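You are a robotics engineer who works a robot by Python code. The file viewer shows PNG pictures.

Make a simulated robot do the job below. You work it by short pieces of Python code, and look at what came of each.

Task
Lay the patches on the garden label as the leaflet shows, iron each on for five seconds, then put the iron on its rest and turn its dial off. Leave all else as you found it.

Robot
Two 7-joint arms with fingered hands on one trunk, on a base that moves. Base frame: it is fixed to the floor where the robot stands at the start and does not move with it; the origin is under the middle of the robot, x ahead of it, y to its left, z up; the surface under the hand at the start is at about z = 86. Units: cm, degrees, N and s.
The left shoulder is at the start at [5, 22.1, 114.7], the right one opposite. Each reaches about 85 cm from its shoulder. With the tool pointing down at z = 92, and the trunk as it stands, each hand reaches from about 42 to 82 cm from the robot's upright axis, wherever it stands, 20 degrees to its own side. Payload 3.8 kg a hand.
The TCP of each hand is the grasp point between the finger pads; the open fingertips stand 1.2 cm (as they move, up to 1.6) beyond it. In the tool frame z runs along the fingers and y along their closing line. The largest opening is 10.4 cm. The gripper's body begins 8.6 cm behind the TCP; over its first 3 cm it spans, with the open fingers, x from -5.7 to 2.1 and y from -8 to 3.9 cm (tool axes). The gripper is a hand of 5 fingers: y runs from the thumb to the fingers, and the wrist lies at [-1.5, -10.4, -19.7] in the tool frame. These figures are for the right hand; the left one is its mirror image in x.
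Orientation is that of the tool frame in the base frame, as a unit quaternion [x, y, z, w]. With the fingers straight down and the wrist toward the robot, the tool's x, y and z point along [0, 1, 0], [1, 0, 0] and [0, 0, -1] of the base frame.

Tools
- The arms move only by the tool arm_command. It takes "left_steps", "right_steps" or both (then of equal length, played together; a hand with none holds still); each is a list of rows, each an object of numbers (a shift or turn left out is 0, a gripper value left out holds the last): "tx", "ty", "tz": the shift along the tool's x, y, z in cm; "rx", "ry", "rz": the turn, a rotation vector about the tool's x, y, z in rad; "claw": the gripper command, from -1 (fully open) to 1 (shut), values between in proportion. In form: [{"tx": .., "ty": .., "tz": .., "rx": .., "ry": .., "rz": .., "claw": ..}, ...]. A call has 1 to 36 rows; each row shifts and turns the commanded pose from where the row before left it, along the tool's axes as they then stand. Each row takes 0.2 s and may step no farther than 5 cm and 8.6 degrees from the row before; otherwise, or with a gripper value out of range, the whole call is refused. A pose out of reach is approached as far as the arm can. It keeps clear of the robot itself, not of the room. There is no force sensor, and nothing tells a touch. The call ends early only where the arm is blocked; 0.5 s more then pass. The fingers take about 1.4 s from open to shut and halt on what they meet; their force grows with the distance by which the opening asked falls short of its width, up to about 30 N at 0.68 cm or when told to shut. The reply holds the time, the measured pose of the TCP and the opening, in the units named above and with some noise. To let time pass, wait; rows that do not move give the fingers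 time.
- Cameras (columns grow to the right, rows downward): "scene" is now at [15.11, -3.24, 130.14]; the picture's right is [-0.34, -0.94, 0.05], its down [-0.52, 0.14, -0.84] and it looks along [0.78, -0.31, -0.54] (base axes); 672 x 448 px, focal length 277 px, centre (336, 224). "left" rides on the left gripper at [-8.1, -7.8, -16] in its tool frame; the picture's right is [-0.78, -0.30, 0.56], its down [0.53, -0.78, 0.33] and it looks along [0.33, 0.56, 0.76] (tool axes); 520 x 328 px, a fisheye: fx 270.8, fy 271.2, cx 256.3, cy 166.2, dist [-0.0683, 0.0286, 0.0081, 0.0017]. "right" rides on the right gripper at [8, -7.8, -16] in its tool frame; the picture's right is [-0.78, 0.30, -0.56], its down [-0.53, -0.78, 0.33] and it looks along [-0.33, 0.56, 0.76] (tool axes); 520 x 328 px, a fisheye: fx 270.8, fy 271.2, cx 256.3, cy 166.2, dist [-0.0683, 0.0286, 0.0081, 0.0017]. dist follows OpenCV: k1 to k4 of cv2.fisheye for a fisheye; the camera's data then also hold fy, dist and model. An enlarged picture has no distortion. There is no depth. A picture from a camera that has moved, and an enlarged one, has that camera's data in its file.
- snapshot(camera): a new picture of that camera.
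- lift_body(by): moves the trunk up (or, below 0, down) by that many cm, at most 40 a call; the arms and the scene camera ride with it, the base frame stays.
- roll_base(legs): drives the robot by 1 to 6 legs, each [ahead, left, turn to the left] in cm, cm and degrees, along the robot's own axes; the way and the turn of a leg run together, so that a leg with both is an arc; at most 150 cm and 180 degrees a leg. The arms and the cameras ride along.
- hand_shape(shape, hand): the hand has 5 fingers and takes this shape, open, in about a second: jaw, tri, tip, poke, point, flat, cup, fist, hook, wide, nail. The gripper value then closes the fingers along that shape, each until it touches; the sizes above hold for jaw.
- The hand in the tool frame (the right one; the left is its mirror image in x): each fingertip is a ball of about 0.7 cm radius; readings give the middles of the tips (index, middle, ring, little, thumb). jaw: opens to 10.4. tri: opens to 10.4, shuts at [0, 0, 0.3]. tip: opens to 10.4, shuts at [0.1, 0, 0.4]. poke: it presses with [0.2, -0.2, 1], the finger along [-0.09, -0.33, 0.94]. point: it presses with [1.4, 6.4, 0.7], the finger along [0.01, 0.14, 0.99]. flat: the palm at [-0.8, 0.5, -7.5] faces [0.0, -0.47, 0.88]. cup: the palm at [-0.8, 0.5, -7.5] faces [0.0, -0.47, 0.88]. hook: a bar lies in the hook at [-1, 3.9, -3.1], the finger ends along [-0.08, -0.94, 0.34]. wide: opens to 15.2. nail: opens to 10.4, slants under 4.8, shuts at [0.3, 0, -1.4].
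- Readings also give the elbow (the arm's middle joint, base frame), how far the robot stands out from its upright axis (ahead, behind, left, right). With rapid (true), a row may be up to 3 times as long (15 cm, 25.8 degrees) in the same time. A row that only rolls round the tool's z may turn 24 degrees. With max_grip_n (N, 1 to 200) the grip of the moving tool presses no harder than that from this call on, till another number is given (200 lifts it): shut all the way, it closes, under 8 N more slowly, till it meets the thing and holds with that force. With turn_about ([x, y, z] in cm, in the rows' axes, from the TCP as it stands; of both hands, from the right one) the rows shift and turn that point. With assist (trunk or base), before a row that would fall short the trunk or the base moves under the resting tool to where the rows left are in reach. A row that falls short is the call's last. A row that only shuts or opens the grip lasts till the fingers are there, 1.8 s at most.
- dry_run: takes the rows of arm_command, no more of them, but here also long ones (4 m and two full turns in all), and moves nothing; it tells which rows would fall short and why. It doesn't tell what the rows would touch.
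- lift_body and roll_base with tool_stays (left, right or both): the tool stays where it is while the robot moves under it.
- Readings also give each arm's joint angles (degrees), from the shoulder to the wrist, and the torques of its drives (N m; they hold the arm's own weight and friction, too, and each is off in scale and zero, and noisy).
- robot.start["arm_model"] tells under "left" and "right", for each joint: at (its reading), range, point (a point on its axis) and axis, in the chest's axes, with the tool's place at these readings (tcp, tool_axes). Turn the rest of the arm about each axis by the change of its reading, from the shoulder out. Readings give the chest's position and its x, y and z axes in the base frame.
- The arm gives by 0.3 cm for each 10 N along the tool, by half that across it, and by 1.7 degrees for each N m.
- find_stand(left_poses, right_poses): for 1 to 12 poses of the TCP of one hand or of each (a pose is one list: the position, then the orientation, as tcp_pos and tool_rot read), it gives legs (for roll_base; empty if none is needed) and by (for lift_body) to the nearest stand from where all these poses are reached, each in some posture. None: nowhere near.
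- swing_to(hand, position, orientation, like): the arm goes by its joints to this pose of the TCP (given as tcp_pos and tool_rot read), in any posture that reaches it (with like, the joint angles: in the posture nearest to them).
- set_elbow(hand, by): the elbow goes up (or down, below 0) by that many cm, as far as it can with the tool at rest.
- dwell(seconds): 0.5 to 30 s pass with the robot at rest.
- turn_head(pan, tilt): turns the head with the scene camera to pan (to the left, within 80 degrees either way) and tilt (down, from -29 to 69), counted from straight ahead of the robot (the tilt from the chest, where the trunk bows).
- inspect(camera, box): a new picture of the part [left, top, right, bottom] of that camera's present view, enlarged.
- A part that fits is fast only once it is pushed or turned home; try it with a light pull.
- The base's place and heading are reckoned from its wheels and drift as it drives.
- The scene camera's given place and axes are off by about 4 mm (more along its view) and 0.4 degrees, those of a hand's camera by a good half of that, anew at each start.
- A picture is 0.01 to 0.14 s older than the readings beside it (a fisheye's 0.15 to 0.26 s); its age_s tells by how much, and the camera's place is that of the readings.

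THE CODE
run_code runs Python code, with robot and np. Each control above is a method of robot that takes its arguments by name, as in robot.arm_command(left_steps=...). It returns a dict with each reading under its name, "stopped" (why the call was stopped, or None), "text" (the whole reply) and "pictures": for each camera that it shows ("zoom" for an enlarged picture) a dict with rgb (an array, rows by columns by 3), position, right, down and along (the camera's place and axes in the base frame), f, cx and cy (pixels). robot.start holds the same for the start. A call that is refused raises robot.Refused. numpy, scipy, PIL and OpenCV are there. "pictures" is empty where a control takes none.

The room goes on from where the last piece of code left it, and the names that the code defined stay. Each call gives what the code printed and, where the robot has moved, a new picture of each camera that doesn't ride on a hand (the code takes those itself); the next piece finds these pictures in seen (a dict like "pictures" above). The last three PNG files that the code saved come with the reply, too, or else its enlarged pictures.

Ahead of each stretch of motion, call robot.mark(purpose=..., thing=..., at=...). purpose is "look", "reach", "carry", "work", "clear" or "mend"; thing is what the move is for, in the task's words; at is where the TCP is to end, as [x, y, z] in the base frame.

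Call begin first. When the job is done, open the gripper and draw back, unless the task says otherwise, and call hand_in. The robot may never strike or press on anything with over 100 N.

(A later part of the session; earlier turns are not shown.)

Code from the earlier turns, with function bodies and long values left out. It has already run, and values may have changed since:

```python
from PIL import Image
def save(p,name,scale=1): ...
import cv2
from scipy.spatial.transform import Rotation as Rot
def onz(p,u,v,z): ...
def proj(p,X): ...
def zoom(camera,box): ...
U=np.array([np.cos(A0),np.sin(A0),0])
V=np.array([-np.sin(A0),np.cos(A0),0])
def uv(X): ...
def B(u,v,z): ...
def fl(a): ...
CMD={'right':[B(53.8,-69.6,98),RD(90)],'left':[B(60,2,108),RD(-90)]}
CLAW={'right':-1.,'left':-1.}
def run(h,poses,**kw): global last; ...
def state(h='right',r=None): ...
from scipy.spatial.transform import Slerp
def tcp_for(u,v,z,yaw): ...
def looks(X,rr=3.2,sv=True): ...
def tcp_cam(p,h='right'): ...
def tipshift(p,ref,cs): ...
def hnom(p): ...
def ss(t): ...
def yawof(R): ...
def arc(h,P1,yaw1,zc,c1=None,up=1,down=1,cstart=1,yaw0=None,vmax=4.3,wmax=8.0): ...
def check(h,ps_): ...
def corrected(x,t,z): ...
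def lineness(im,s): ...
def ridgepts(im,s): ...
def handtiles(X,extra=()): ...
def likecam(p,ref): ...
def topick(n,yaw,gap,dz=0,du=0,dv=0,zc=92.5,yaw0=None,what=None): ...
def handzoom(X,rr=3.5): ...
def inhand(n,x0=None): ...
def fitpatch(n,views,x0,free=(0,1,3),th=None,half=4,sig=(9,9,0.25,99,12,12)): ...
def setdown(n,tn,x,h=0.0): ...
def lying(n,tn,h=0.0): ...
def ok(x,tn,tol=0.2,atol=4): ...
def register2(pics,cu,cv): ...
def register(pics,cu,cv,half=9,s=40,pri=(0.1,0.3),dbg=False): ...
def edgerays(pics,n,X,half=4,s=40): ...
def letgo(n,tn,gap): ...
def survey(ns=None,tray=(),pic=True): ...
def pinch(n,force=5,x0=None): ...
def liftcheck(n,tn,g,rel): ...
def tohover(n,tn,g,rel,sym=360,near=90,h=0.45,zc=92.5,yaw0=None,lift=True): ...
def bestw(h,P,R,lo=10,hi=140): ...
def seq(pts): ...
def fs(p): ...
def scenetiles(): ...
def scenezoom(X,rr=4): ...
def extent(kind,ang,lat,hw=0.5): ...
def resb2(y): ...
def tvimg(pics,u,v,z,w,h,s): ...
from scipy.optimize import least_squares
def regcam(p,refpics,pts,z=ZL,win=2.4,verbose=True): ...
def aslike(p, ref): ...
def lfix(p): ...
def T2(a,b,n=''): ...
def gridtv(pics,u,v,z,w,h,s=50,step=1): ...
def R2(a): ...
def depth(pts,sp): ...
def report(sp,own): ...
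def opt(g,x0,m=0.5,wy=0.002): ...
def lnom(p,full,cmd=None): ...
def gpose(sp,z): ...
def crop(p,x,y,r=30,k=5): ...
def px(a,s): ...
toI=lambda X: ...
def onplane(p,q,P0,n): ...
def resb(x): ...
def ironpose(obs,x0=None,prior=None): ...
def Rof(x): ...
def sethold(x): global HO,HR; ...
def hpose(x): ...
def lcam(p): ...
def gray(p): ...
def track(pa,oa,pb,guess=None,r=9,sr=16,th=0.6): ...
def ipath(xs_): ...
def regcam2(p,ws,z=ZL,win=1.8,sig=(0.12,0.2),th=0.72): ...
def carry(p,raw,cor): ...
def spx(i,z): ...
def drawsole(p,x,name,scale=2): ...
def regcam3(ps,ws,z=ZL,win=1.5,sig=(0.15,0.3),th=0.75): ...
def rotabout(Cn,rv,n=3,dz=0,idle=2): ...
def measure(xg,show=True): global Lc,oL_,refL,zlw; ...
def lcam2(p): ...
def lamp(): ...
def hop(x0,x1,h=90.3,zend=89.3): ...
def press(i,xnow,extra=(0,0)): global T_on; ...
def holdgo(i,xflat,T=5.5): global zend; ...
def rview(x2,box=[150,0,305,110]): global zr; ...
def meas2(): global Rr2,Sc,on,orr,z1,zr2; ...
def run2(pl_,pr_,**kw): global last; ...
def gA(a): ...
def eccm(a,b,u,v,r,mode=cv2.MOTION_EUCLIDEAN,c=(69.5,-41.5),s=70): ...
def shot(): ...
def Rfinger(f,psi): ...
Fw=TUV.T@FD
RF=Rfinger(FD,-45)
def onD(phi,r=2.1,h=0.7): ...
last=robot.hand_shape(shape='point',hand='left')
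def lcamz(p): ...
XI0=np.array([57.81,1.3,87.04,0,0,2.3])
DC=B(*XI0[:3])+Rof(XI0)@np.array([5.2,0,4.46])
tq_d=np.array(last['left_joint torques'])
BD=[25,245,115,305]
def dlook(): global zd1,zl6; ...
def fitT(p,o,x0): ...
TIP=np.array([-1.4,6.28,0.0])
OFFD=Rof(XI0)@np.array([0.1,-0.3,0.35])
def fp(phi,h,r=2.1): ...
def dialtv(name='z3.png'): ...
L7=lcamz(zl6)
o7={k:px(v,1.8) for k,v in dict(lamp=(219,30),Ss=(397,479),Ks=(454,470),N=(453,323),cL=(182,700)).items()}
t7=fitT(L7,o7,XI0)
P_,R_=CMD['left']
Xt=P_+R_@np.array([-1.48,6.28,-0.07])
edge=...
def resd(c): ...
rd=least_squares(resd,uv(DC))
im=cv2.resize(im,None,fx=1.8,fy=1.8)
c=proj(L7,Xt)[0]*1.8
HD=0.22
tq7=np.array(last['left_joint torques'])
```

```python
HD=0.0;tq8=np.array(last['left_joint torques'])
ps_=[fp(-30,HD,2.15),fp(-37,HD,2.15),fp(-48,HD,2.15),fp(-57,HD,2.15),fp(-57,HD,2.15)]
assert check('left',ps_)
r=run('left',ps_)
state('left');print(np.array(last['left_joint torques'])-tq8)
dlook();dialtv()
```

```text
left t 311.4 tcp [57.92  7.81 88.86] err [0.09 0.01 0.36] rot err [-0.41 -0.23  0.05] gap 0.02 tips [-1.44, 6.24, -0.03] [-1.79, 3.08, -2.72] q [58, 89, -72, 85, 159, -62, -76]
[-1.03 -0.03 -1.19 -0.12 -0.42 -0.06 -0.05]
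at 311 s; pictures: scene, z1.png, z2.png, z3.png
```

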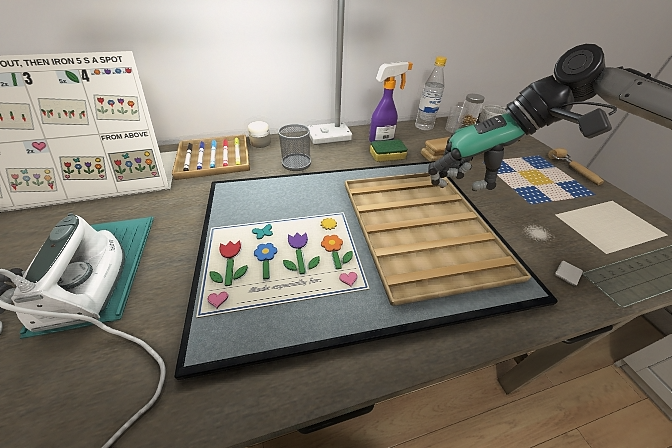

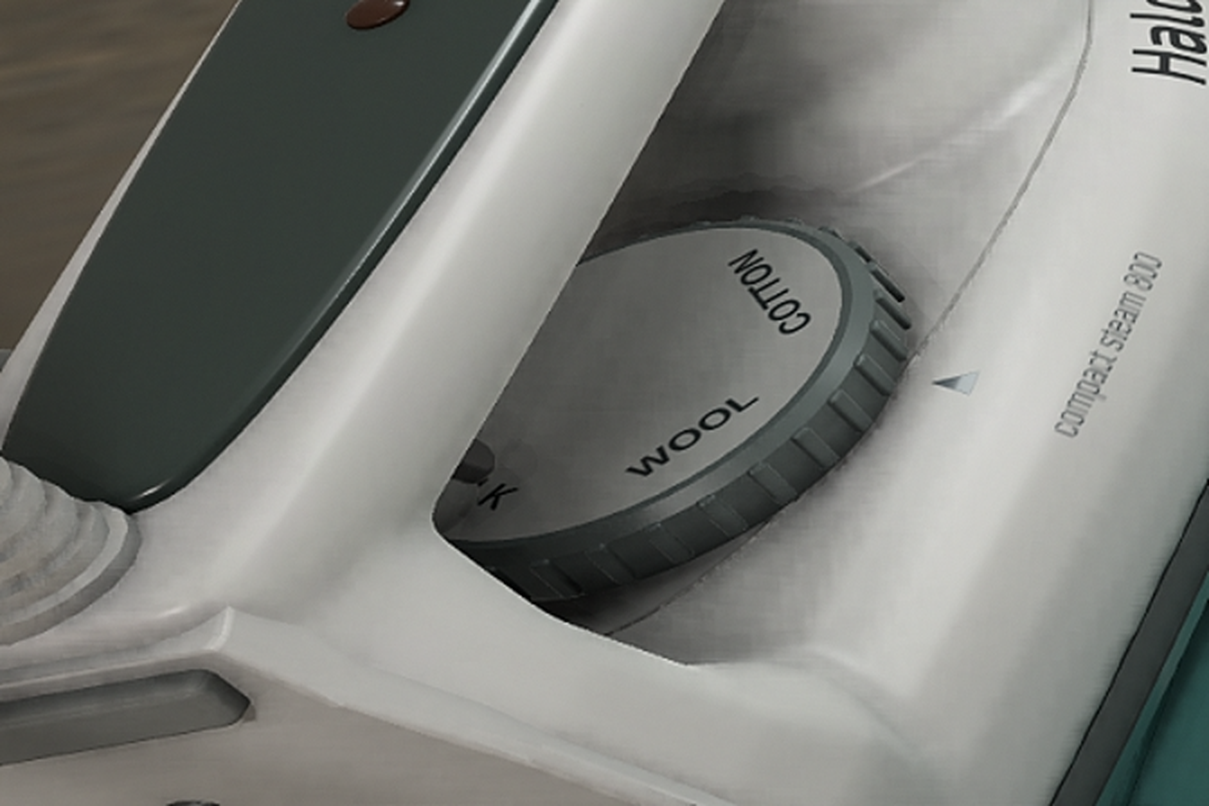

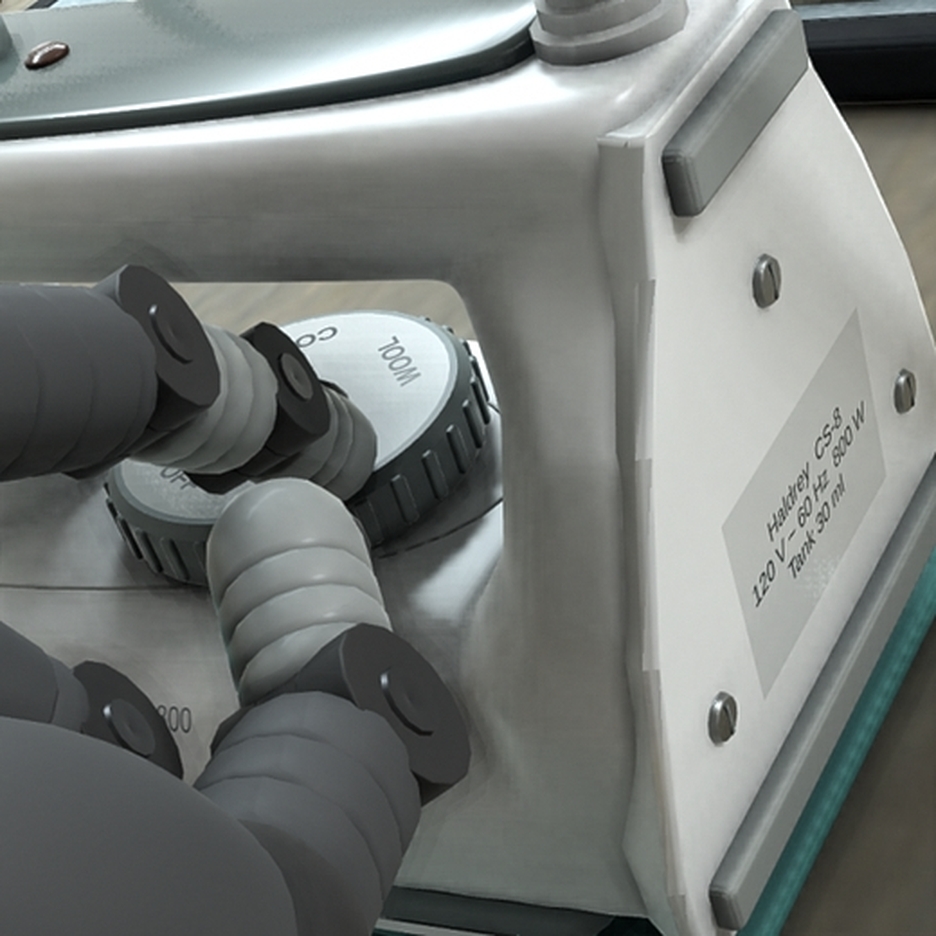

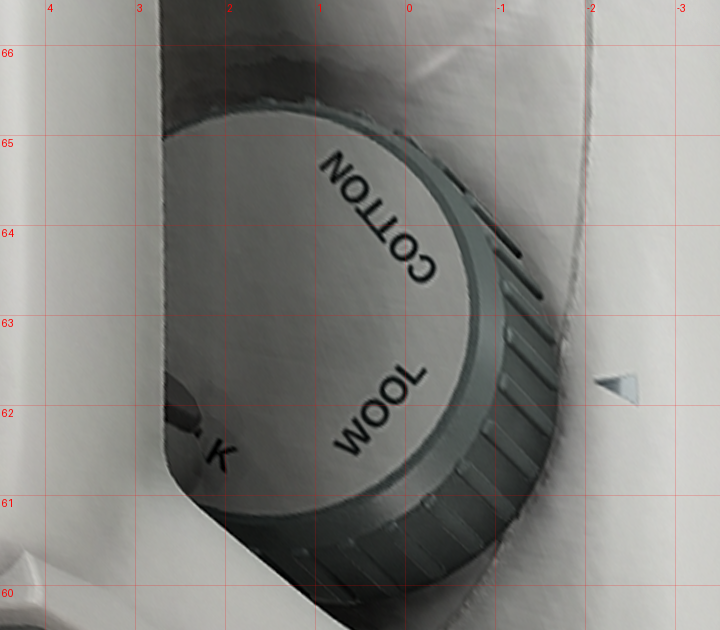

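```python
def stroke(p0,a=62,b=-58,hd=-0.03,r=2.15):
    ps_=[fp(p0,0.55,r),fp(p0+12,0.9,r),fp(0,0.95,r-0.1),fp(a-18,0.9,r),fp(a,0.75,r),fp(a,0.25,r),fp(a,hd,r)]
    n=int(np.ceil((a-b)/15))
    ps_+=[fp(p,hd,r) for p in np.linspace(a,b,n+1)[1:]]+[fp(b,hd,r)]
    return ps_
ps_=stroke(-57);assert check('left',ps_)
r=run('left',ps_);state('left')
dlook();dialtv()
```

```text
left t 314.7 tcp [57.92  7.8  88.85] err [0.11 0.03 0.38] rot err [-0.43 -0.44  0.25] gap 0.02 tips [-1.44, 6.24, -0.03] [-1.79, 3.08, -2.72] q [56, 89, -70, 85, 159, -62, -76]
at 315 s; pictures: scene, z1.png, z2.png, z3.png
```

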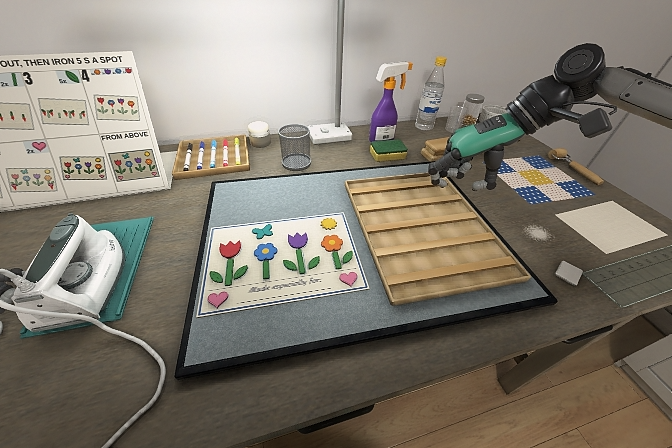

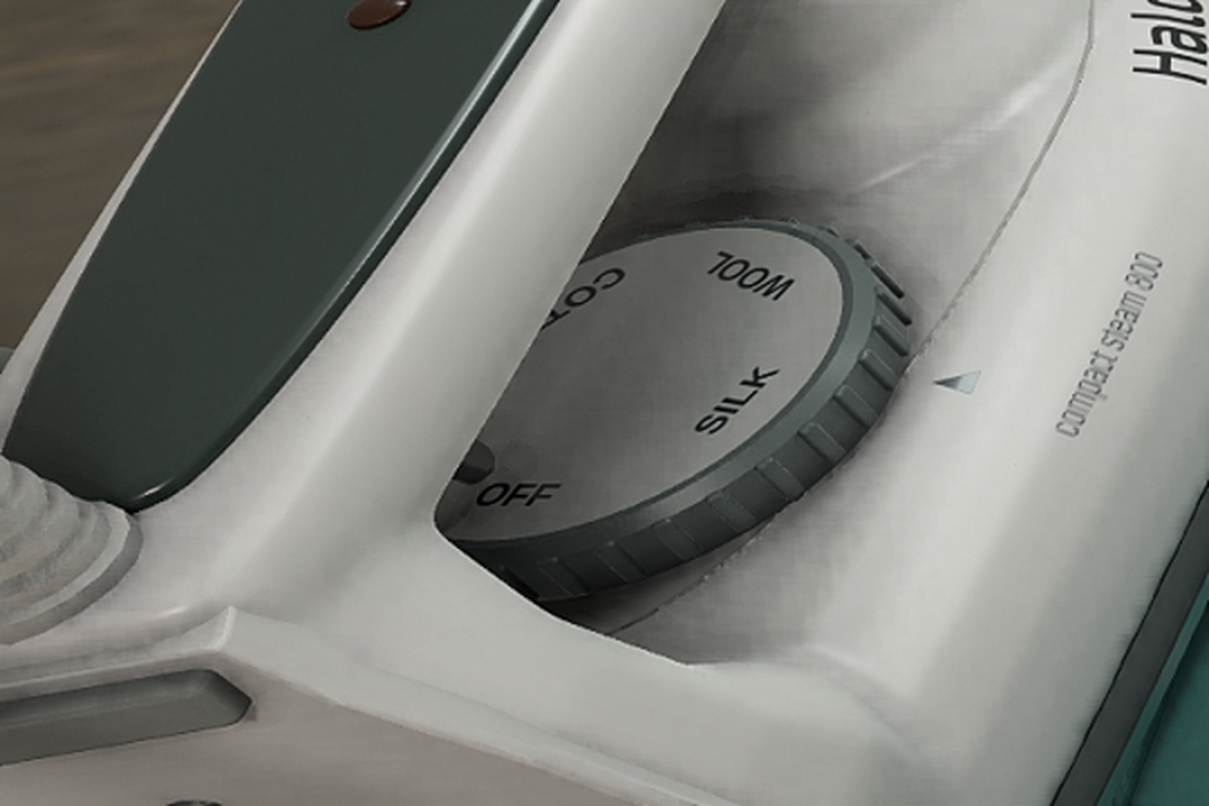

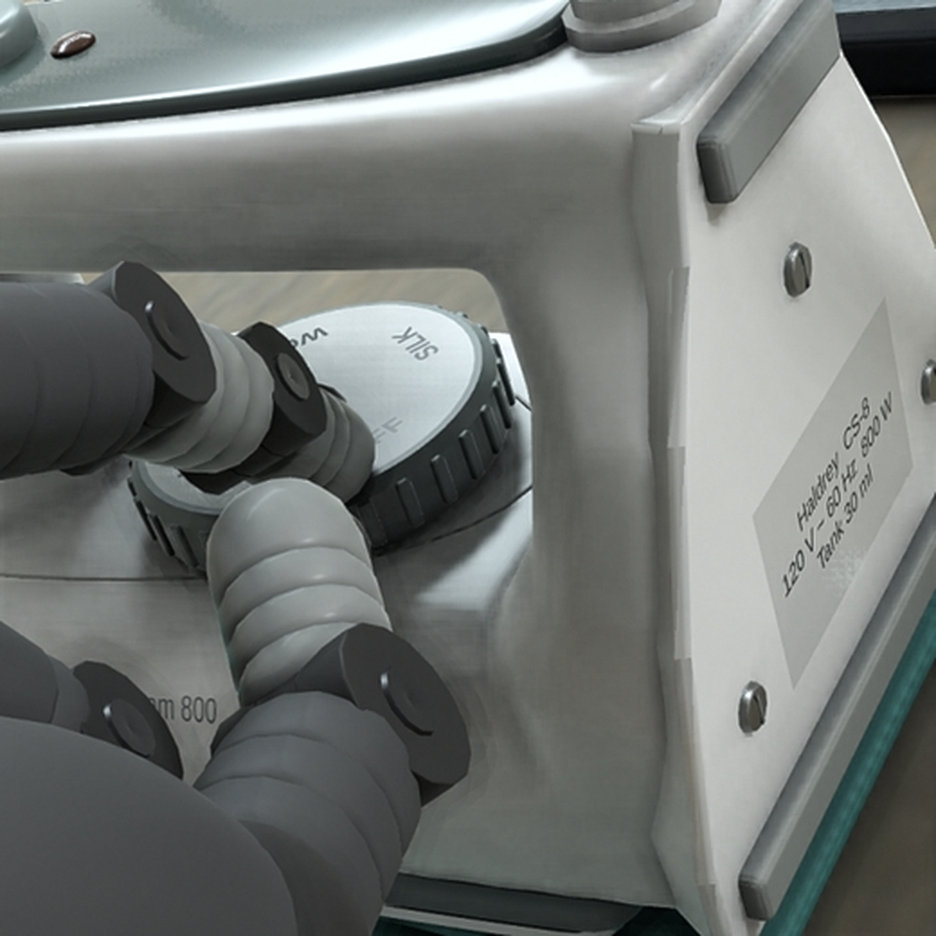

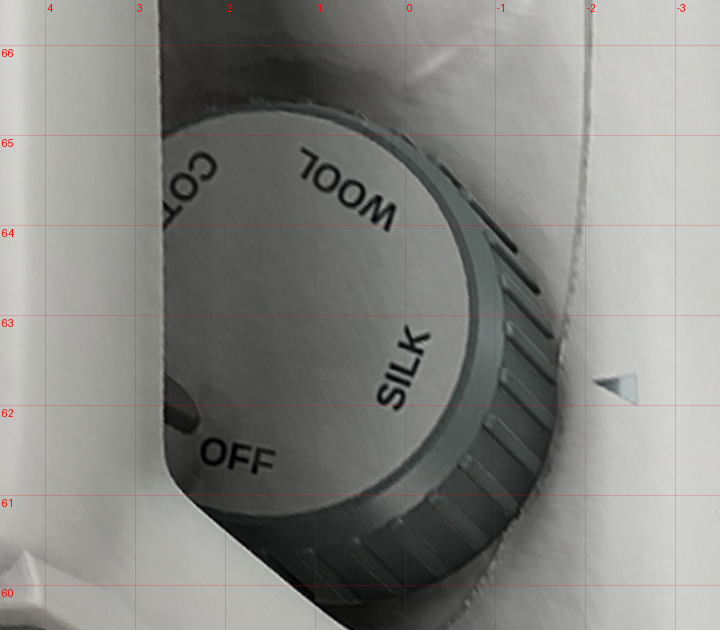

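```python
ps_=stroke(-58,65,-62,-0.07);assert check('left',ps_)
r=run('left',ps_+[ps_[-1]]);state('left')
dlook();dialtv()
```

```text
left t 318.4 tcp [57.83  7.68 88.93] err [0.09 0.04 0.5 ] rot err [-0.57 -0.45 -0.01] gap 9.63 tips [-1.41, 6.22, 0.0] [-1.79, 3.08, -2.72] q [54, 89, -68, 85, 159, -62, -76]
at 318 s; pictures: scene, z1.png, z2.png, z3.png
```

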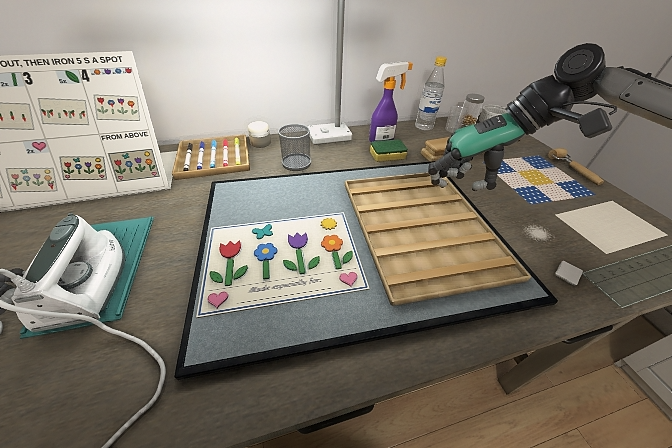

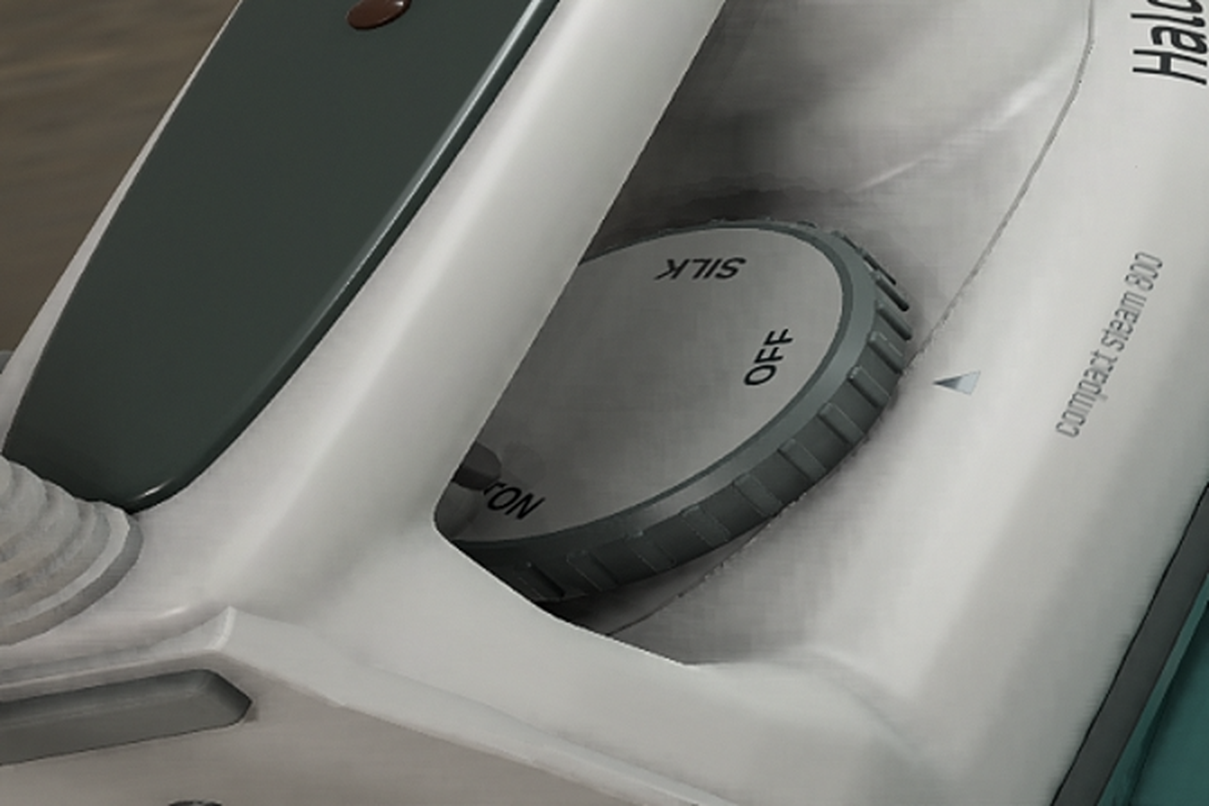

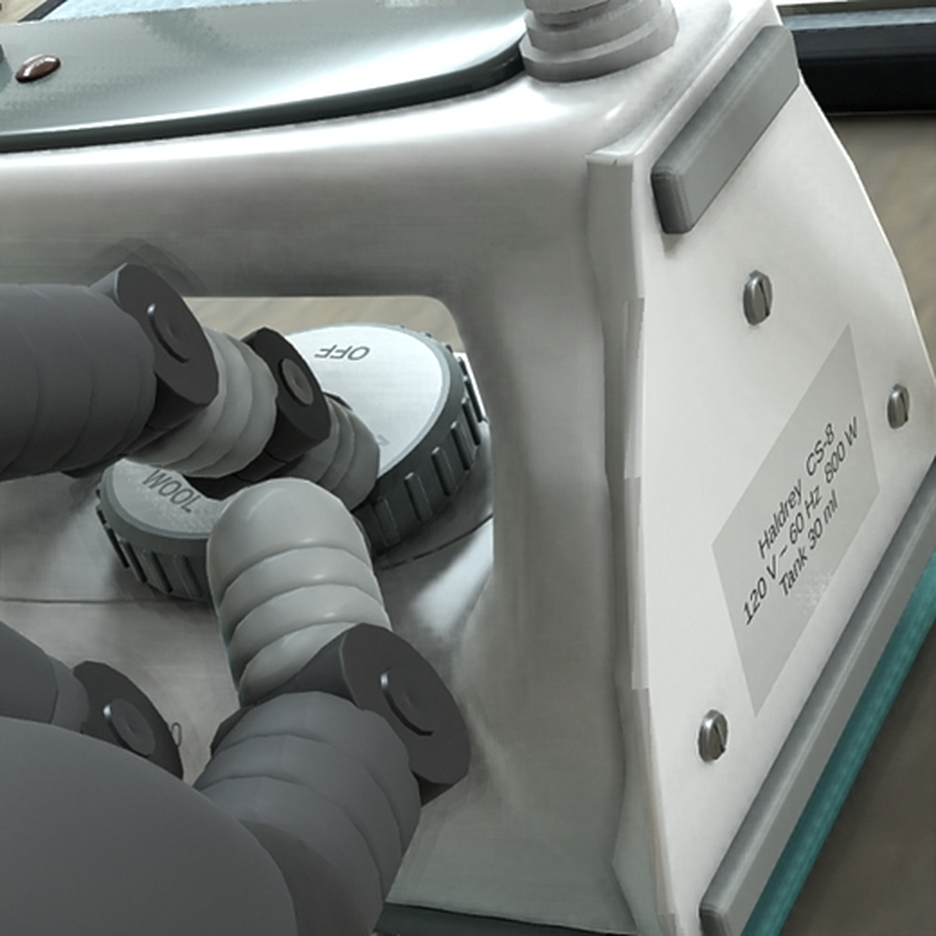

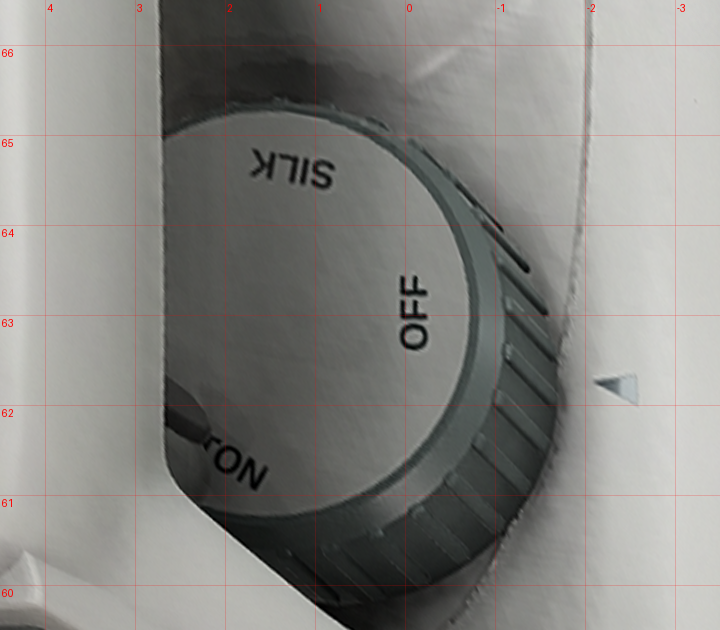

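```python
r=run('left',[fp(-65,-0.03,2.2),fp(-68,0.0,2.25),fp(-68,0.0,2.25)]);state('left')
zda=zoom('scene',BD)
Pc=fp(-66,0.75,2.3)[0]
Pe=B(54,15,104)
ps_=[(fp(-68,0.45,2.25)[0],RF,None),(Pc+0.25*V,RF,None),(Pc+0.5*V-1.5*Fw,RF,None),(Pc+0.7*V-4.2*Fw,RF,None),(Pc+0.8*V-7.5*Fw-0.4*U,RF,None)]
Pl=ps_[-1][0];Re=Rfinger((0.05,-0.3,-0.95),-40);sl=Slerp([0,1],Rot.from_matrix([RF,Re]))
for f_ in (0.35,0.68,0.9,1): ps_.append((Pl+(Pe-Pl)*f_,sl(f_).as_matrix(),None))
print([uv(p[0]).round(1).tolist() for p in ps_]);assert check('left',ps_)
robot.mark(purpose='clear',thing='iron dial',at=fl(Pe))
Pr,Rr_=CMD['right'];Pre=B(58,-64,103)
pr_=[(Pr+(Pre-Pr)*ss((i+1)/len(ps_)),Rr_,CLAW['right']+(-1-CLAW['right'])*min(1,(i+1)/5)) for i in range(len(ps_))];assert check('right',pr_)
r=run2(ps_,pr_);state('left');state('right')
zd1=zoom('scene',BD)
Image.fromarray(np.hstack([gridtv([fs(zda)],63,0.5,91.5,8,7,90),gridtv([fs(zd1)],63,0.5,91.5,8,7,90)])).save('z3.png')
z1=zoom('scene',[0,185,195,345]);save(z1,'z1.png',2)
lf=robot.snapshot(camera='left')['pictures']['left'];save(lf,'z2.png',2)
```

```text
left t 319.1 tcp [57.68  7.64 88.96] err [0.12 0.17 0.46] rot err [-0.57 -0.45 -0.01] gap 9.63 tips [-1.41, 6.12, 0.04] [-1.79, 3.08, -2.72] q [54, 90, -68, 86, 160, -61, -76]
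[[57.6, 7.5, 88.9], [57.5, 7.8, 89.2], [57.5, 8.9, 90.5], [57.3, 10.7, 92.6], [56.8, 12.8, 95.3], [55.8, 13.5, 98.4], [54.9, 14.3, 101.2], [54.3, 14.8, 103.1], [54.0, 15.0, 104.0]]
left t 321.3 tcp [ 54.   15.1 104.1] err [0.  0.1 0.1] rot err [0.01 0.27 0.02] gap 0.0 tips [-1.41, 6.12, 0.04] [-1.79, 3.08, -2.72] q [66, 104, -53, 94, 137, -74, -49]
right t 321.3 tcp [ 57.76 -64.14 102.93] err [-0.24 -0.14 -0.07] rot err [ 0.23 -0.01  0.2 ] gap 9.48 tips [0.12, 5.4, 0.4] [0.03, -5.96, 0.2] q [102, 85, -82, 103, 123, -79, -53]
at 323 s; pictures: scene, z3.png, z1.png, z2.png
```

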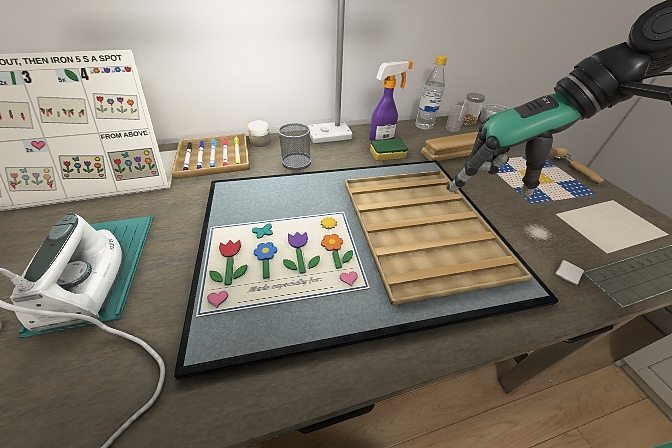

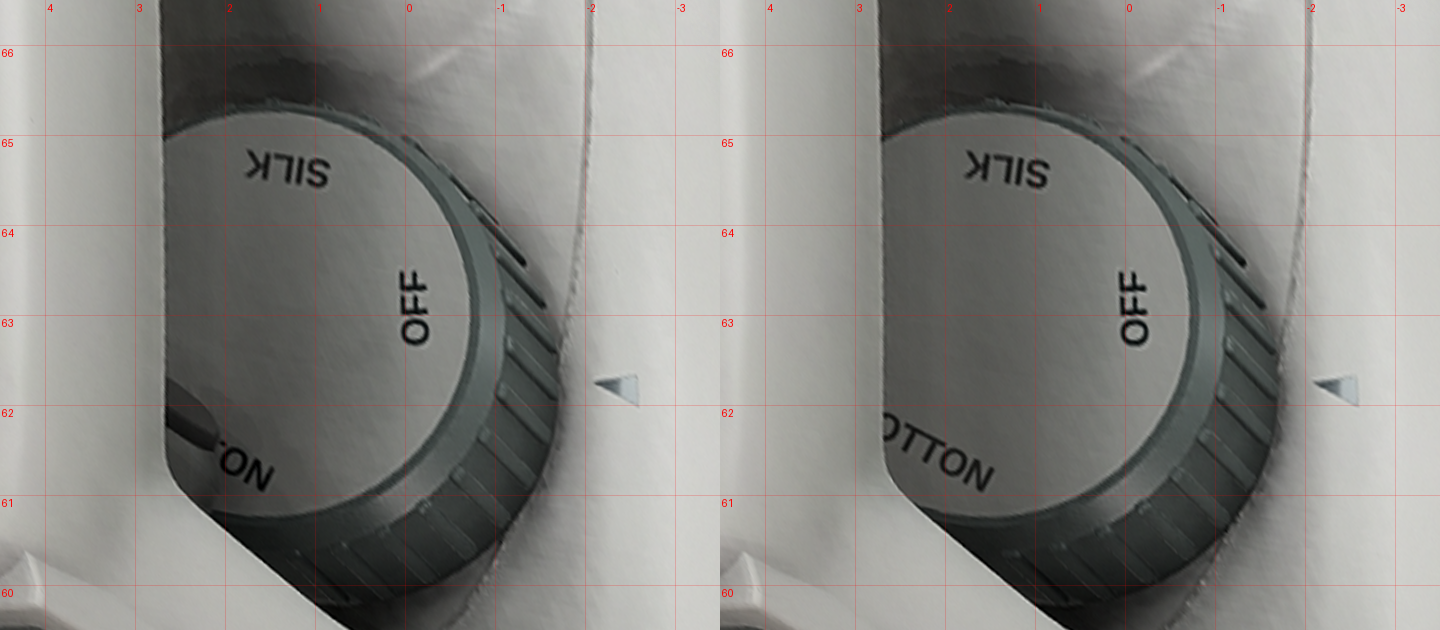

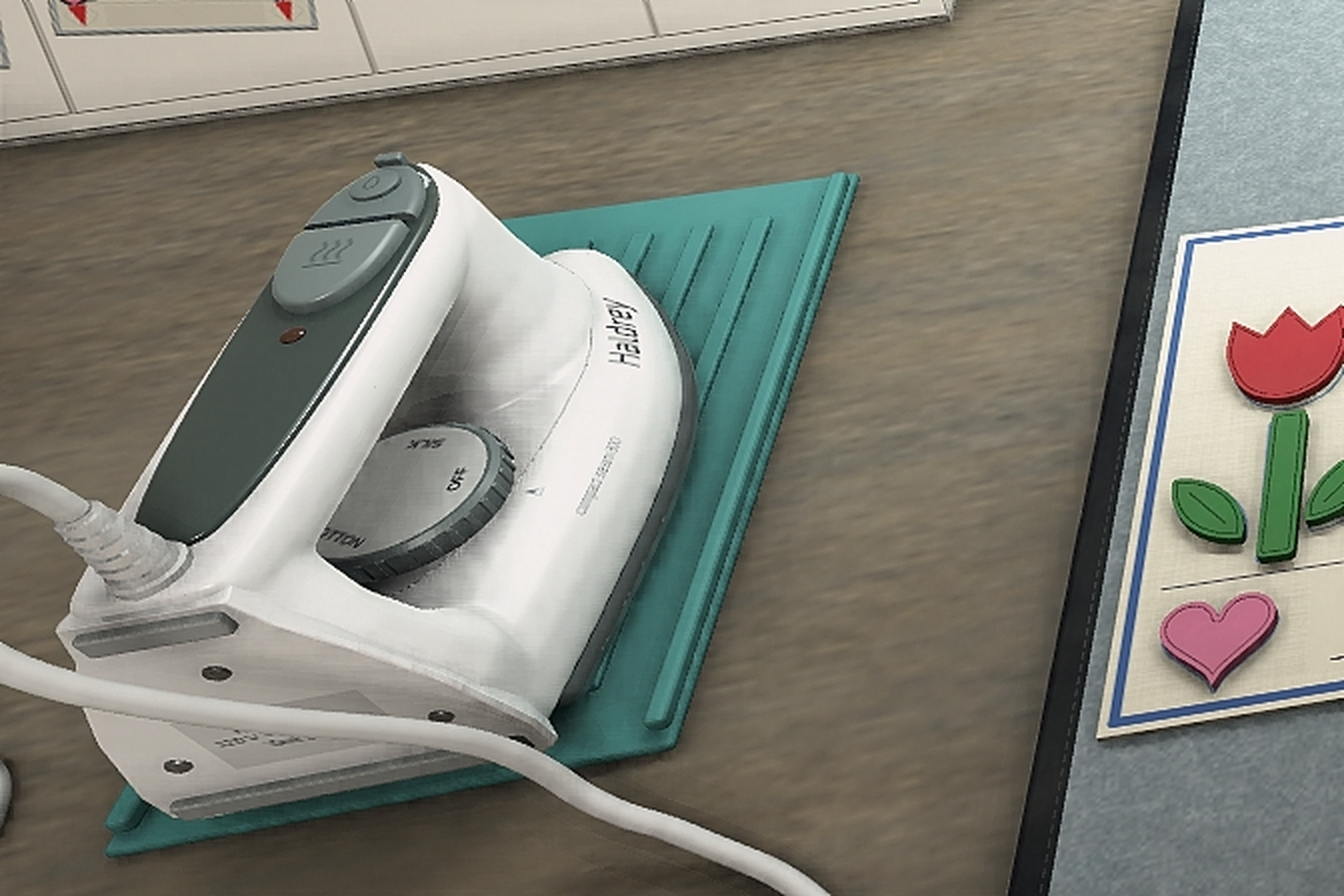

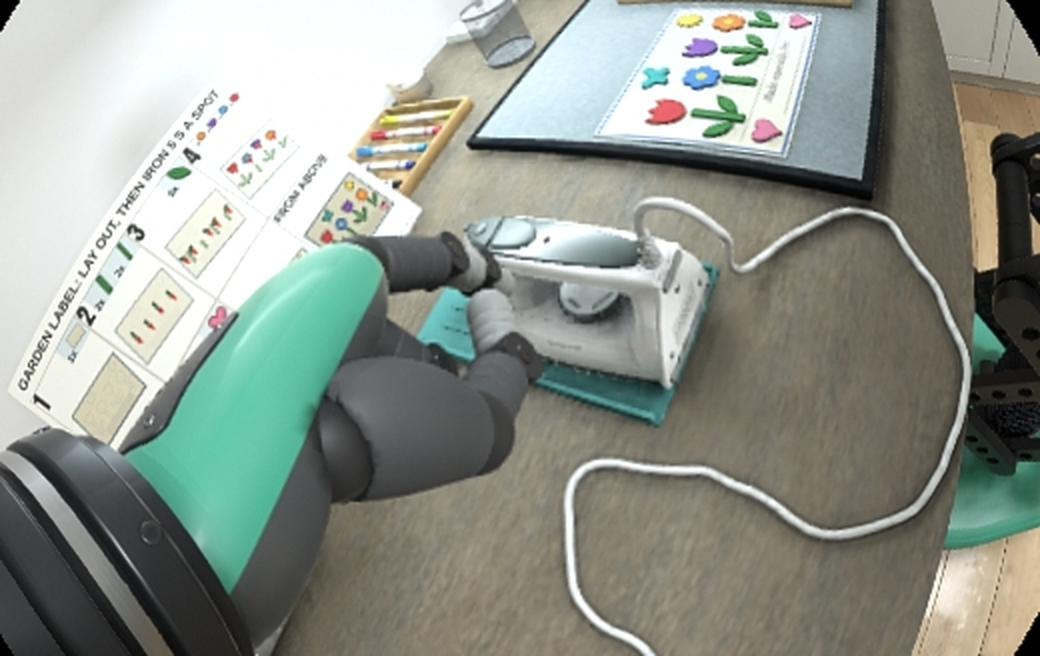

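```python
last=robot.hand_shape(shape='jaw',hand='left');CLAW['left']=-1
state('left');state('right')
survey(pic=True)
zf=zoom('scene',[95,125,175,185]);save(zf,'z1.png',1.5)
zd1=zoom('scene',BD);save(zd1,'z2.png',1.2)
```

```text
left t 326.0 tcp [ 54.    15.1  104.09] err [0.   0.1  0.09] rot err [0.01 0.27 0.02] gap 9.83 tips [-0.72, 5.94, 0.32] [-0.09, -5.53, 0.26] q [66, 104, -53, 94, 137, -74, -49]
right t 326.0 tcp [ 57.78 -64.14 102.92] err [-0.22 -0.14 -0.08] rot err [ 0.23 -0.01  0.2 ] gap 9.48 tips [0.12, 5.4, 0.4] [0.03, -5.96, 0.2] q [102, 85, -82, 103, 123, -79, -53]
stL1 off [-0.07 -0.09 -1.28] 0.016 | stL2 off [0.1  0.15 1.48] 0.013 | stS1 off [ 0.16 -0.01 -0.66] 0.013 | stS2 off [-0.06 -0.11 -0.23] 0.011 | lf2 off [ 0.19  0.09 -0.31] 0.015 | lf4 off [-0.07 -0.18 -1.9 ] 0.021 | lf5 off [ 0.1  -0.19 -0.38] 0.022 | lf3 off [ 0.15  0.01 -0.62] 0.02 | lf1 off [-0.08 -0.01 -1.01] 0.024 | flB off [ 0.09 -0.04 -0.59] 0.022 | tulP off [ 0.22  0.05 -1.28] 0.022 | tulR off [0.21 0.11 2.89] 0.027 | flO off [ 0.04 -0.07 -0.65] 0.017 | sun off [-0.   -0.03  1.3 ] 0.026 | but off [-0.03 -0.13 -0.43] 0.024 | h1 off [0.1  0.01 0.9 ] 0.029 | h2 off [ 0.04  0.05 -0.98] 0.031 |
at 329 s; pictures: scene, lab.png, z1.png, z2.png
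```

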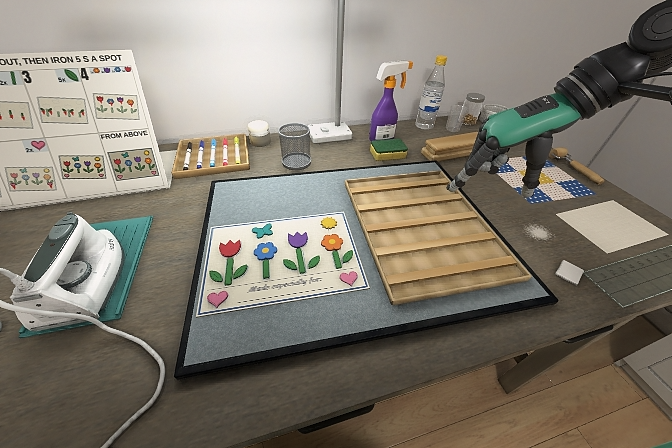

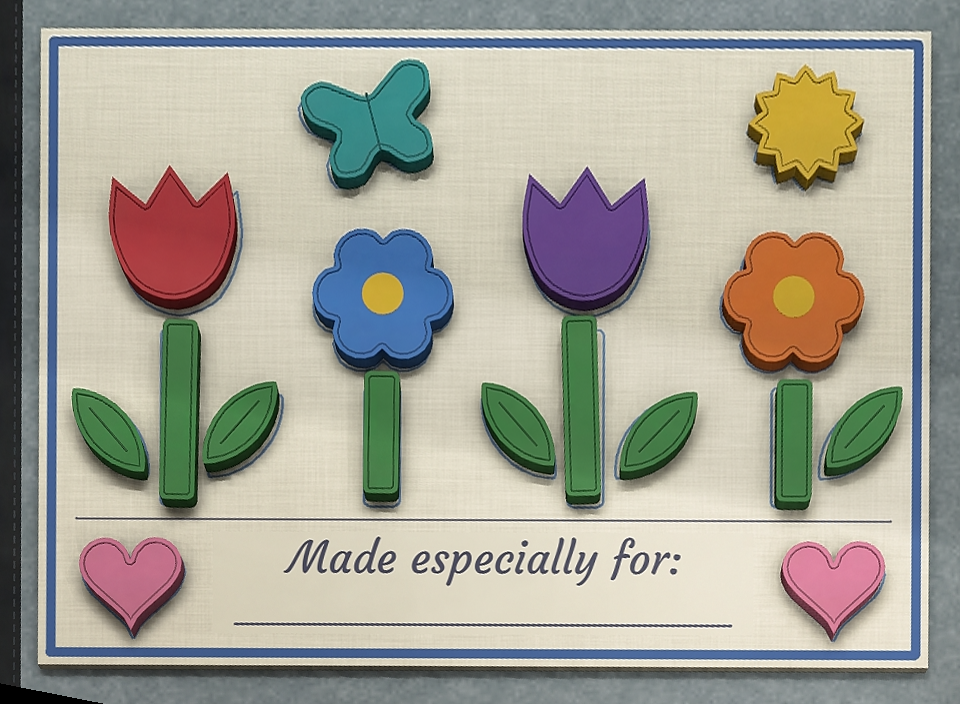

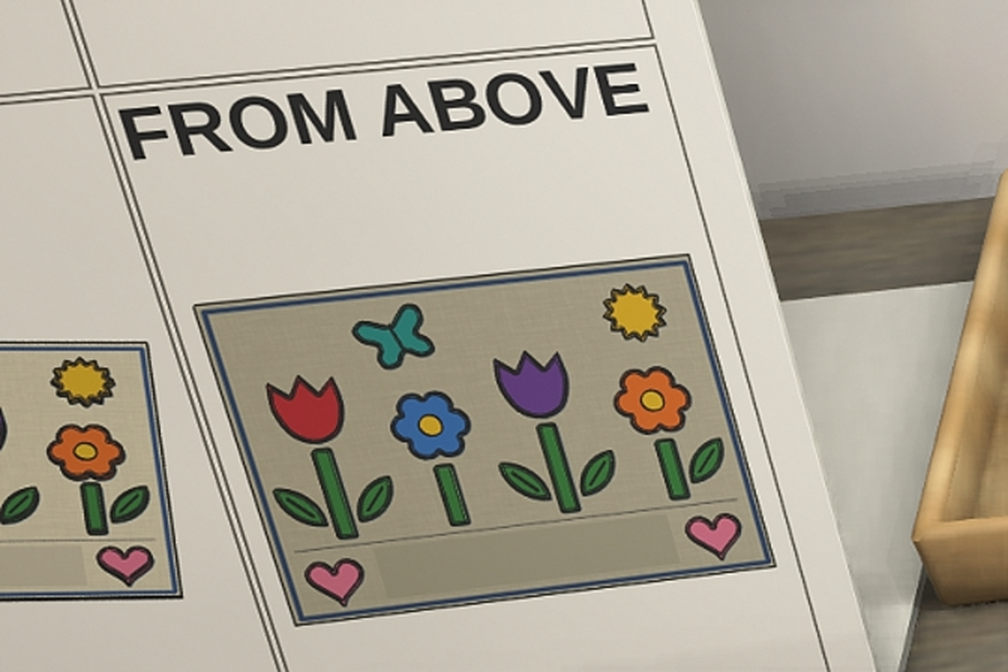

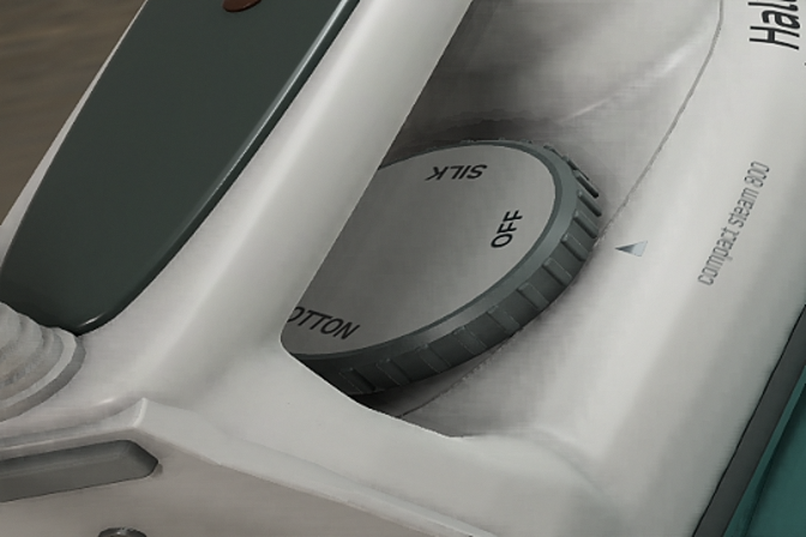

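Request:
hand_in()

```text
Handed in.
```

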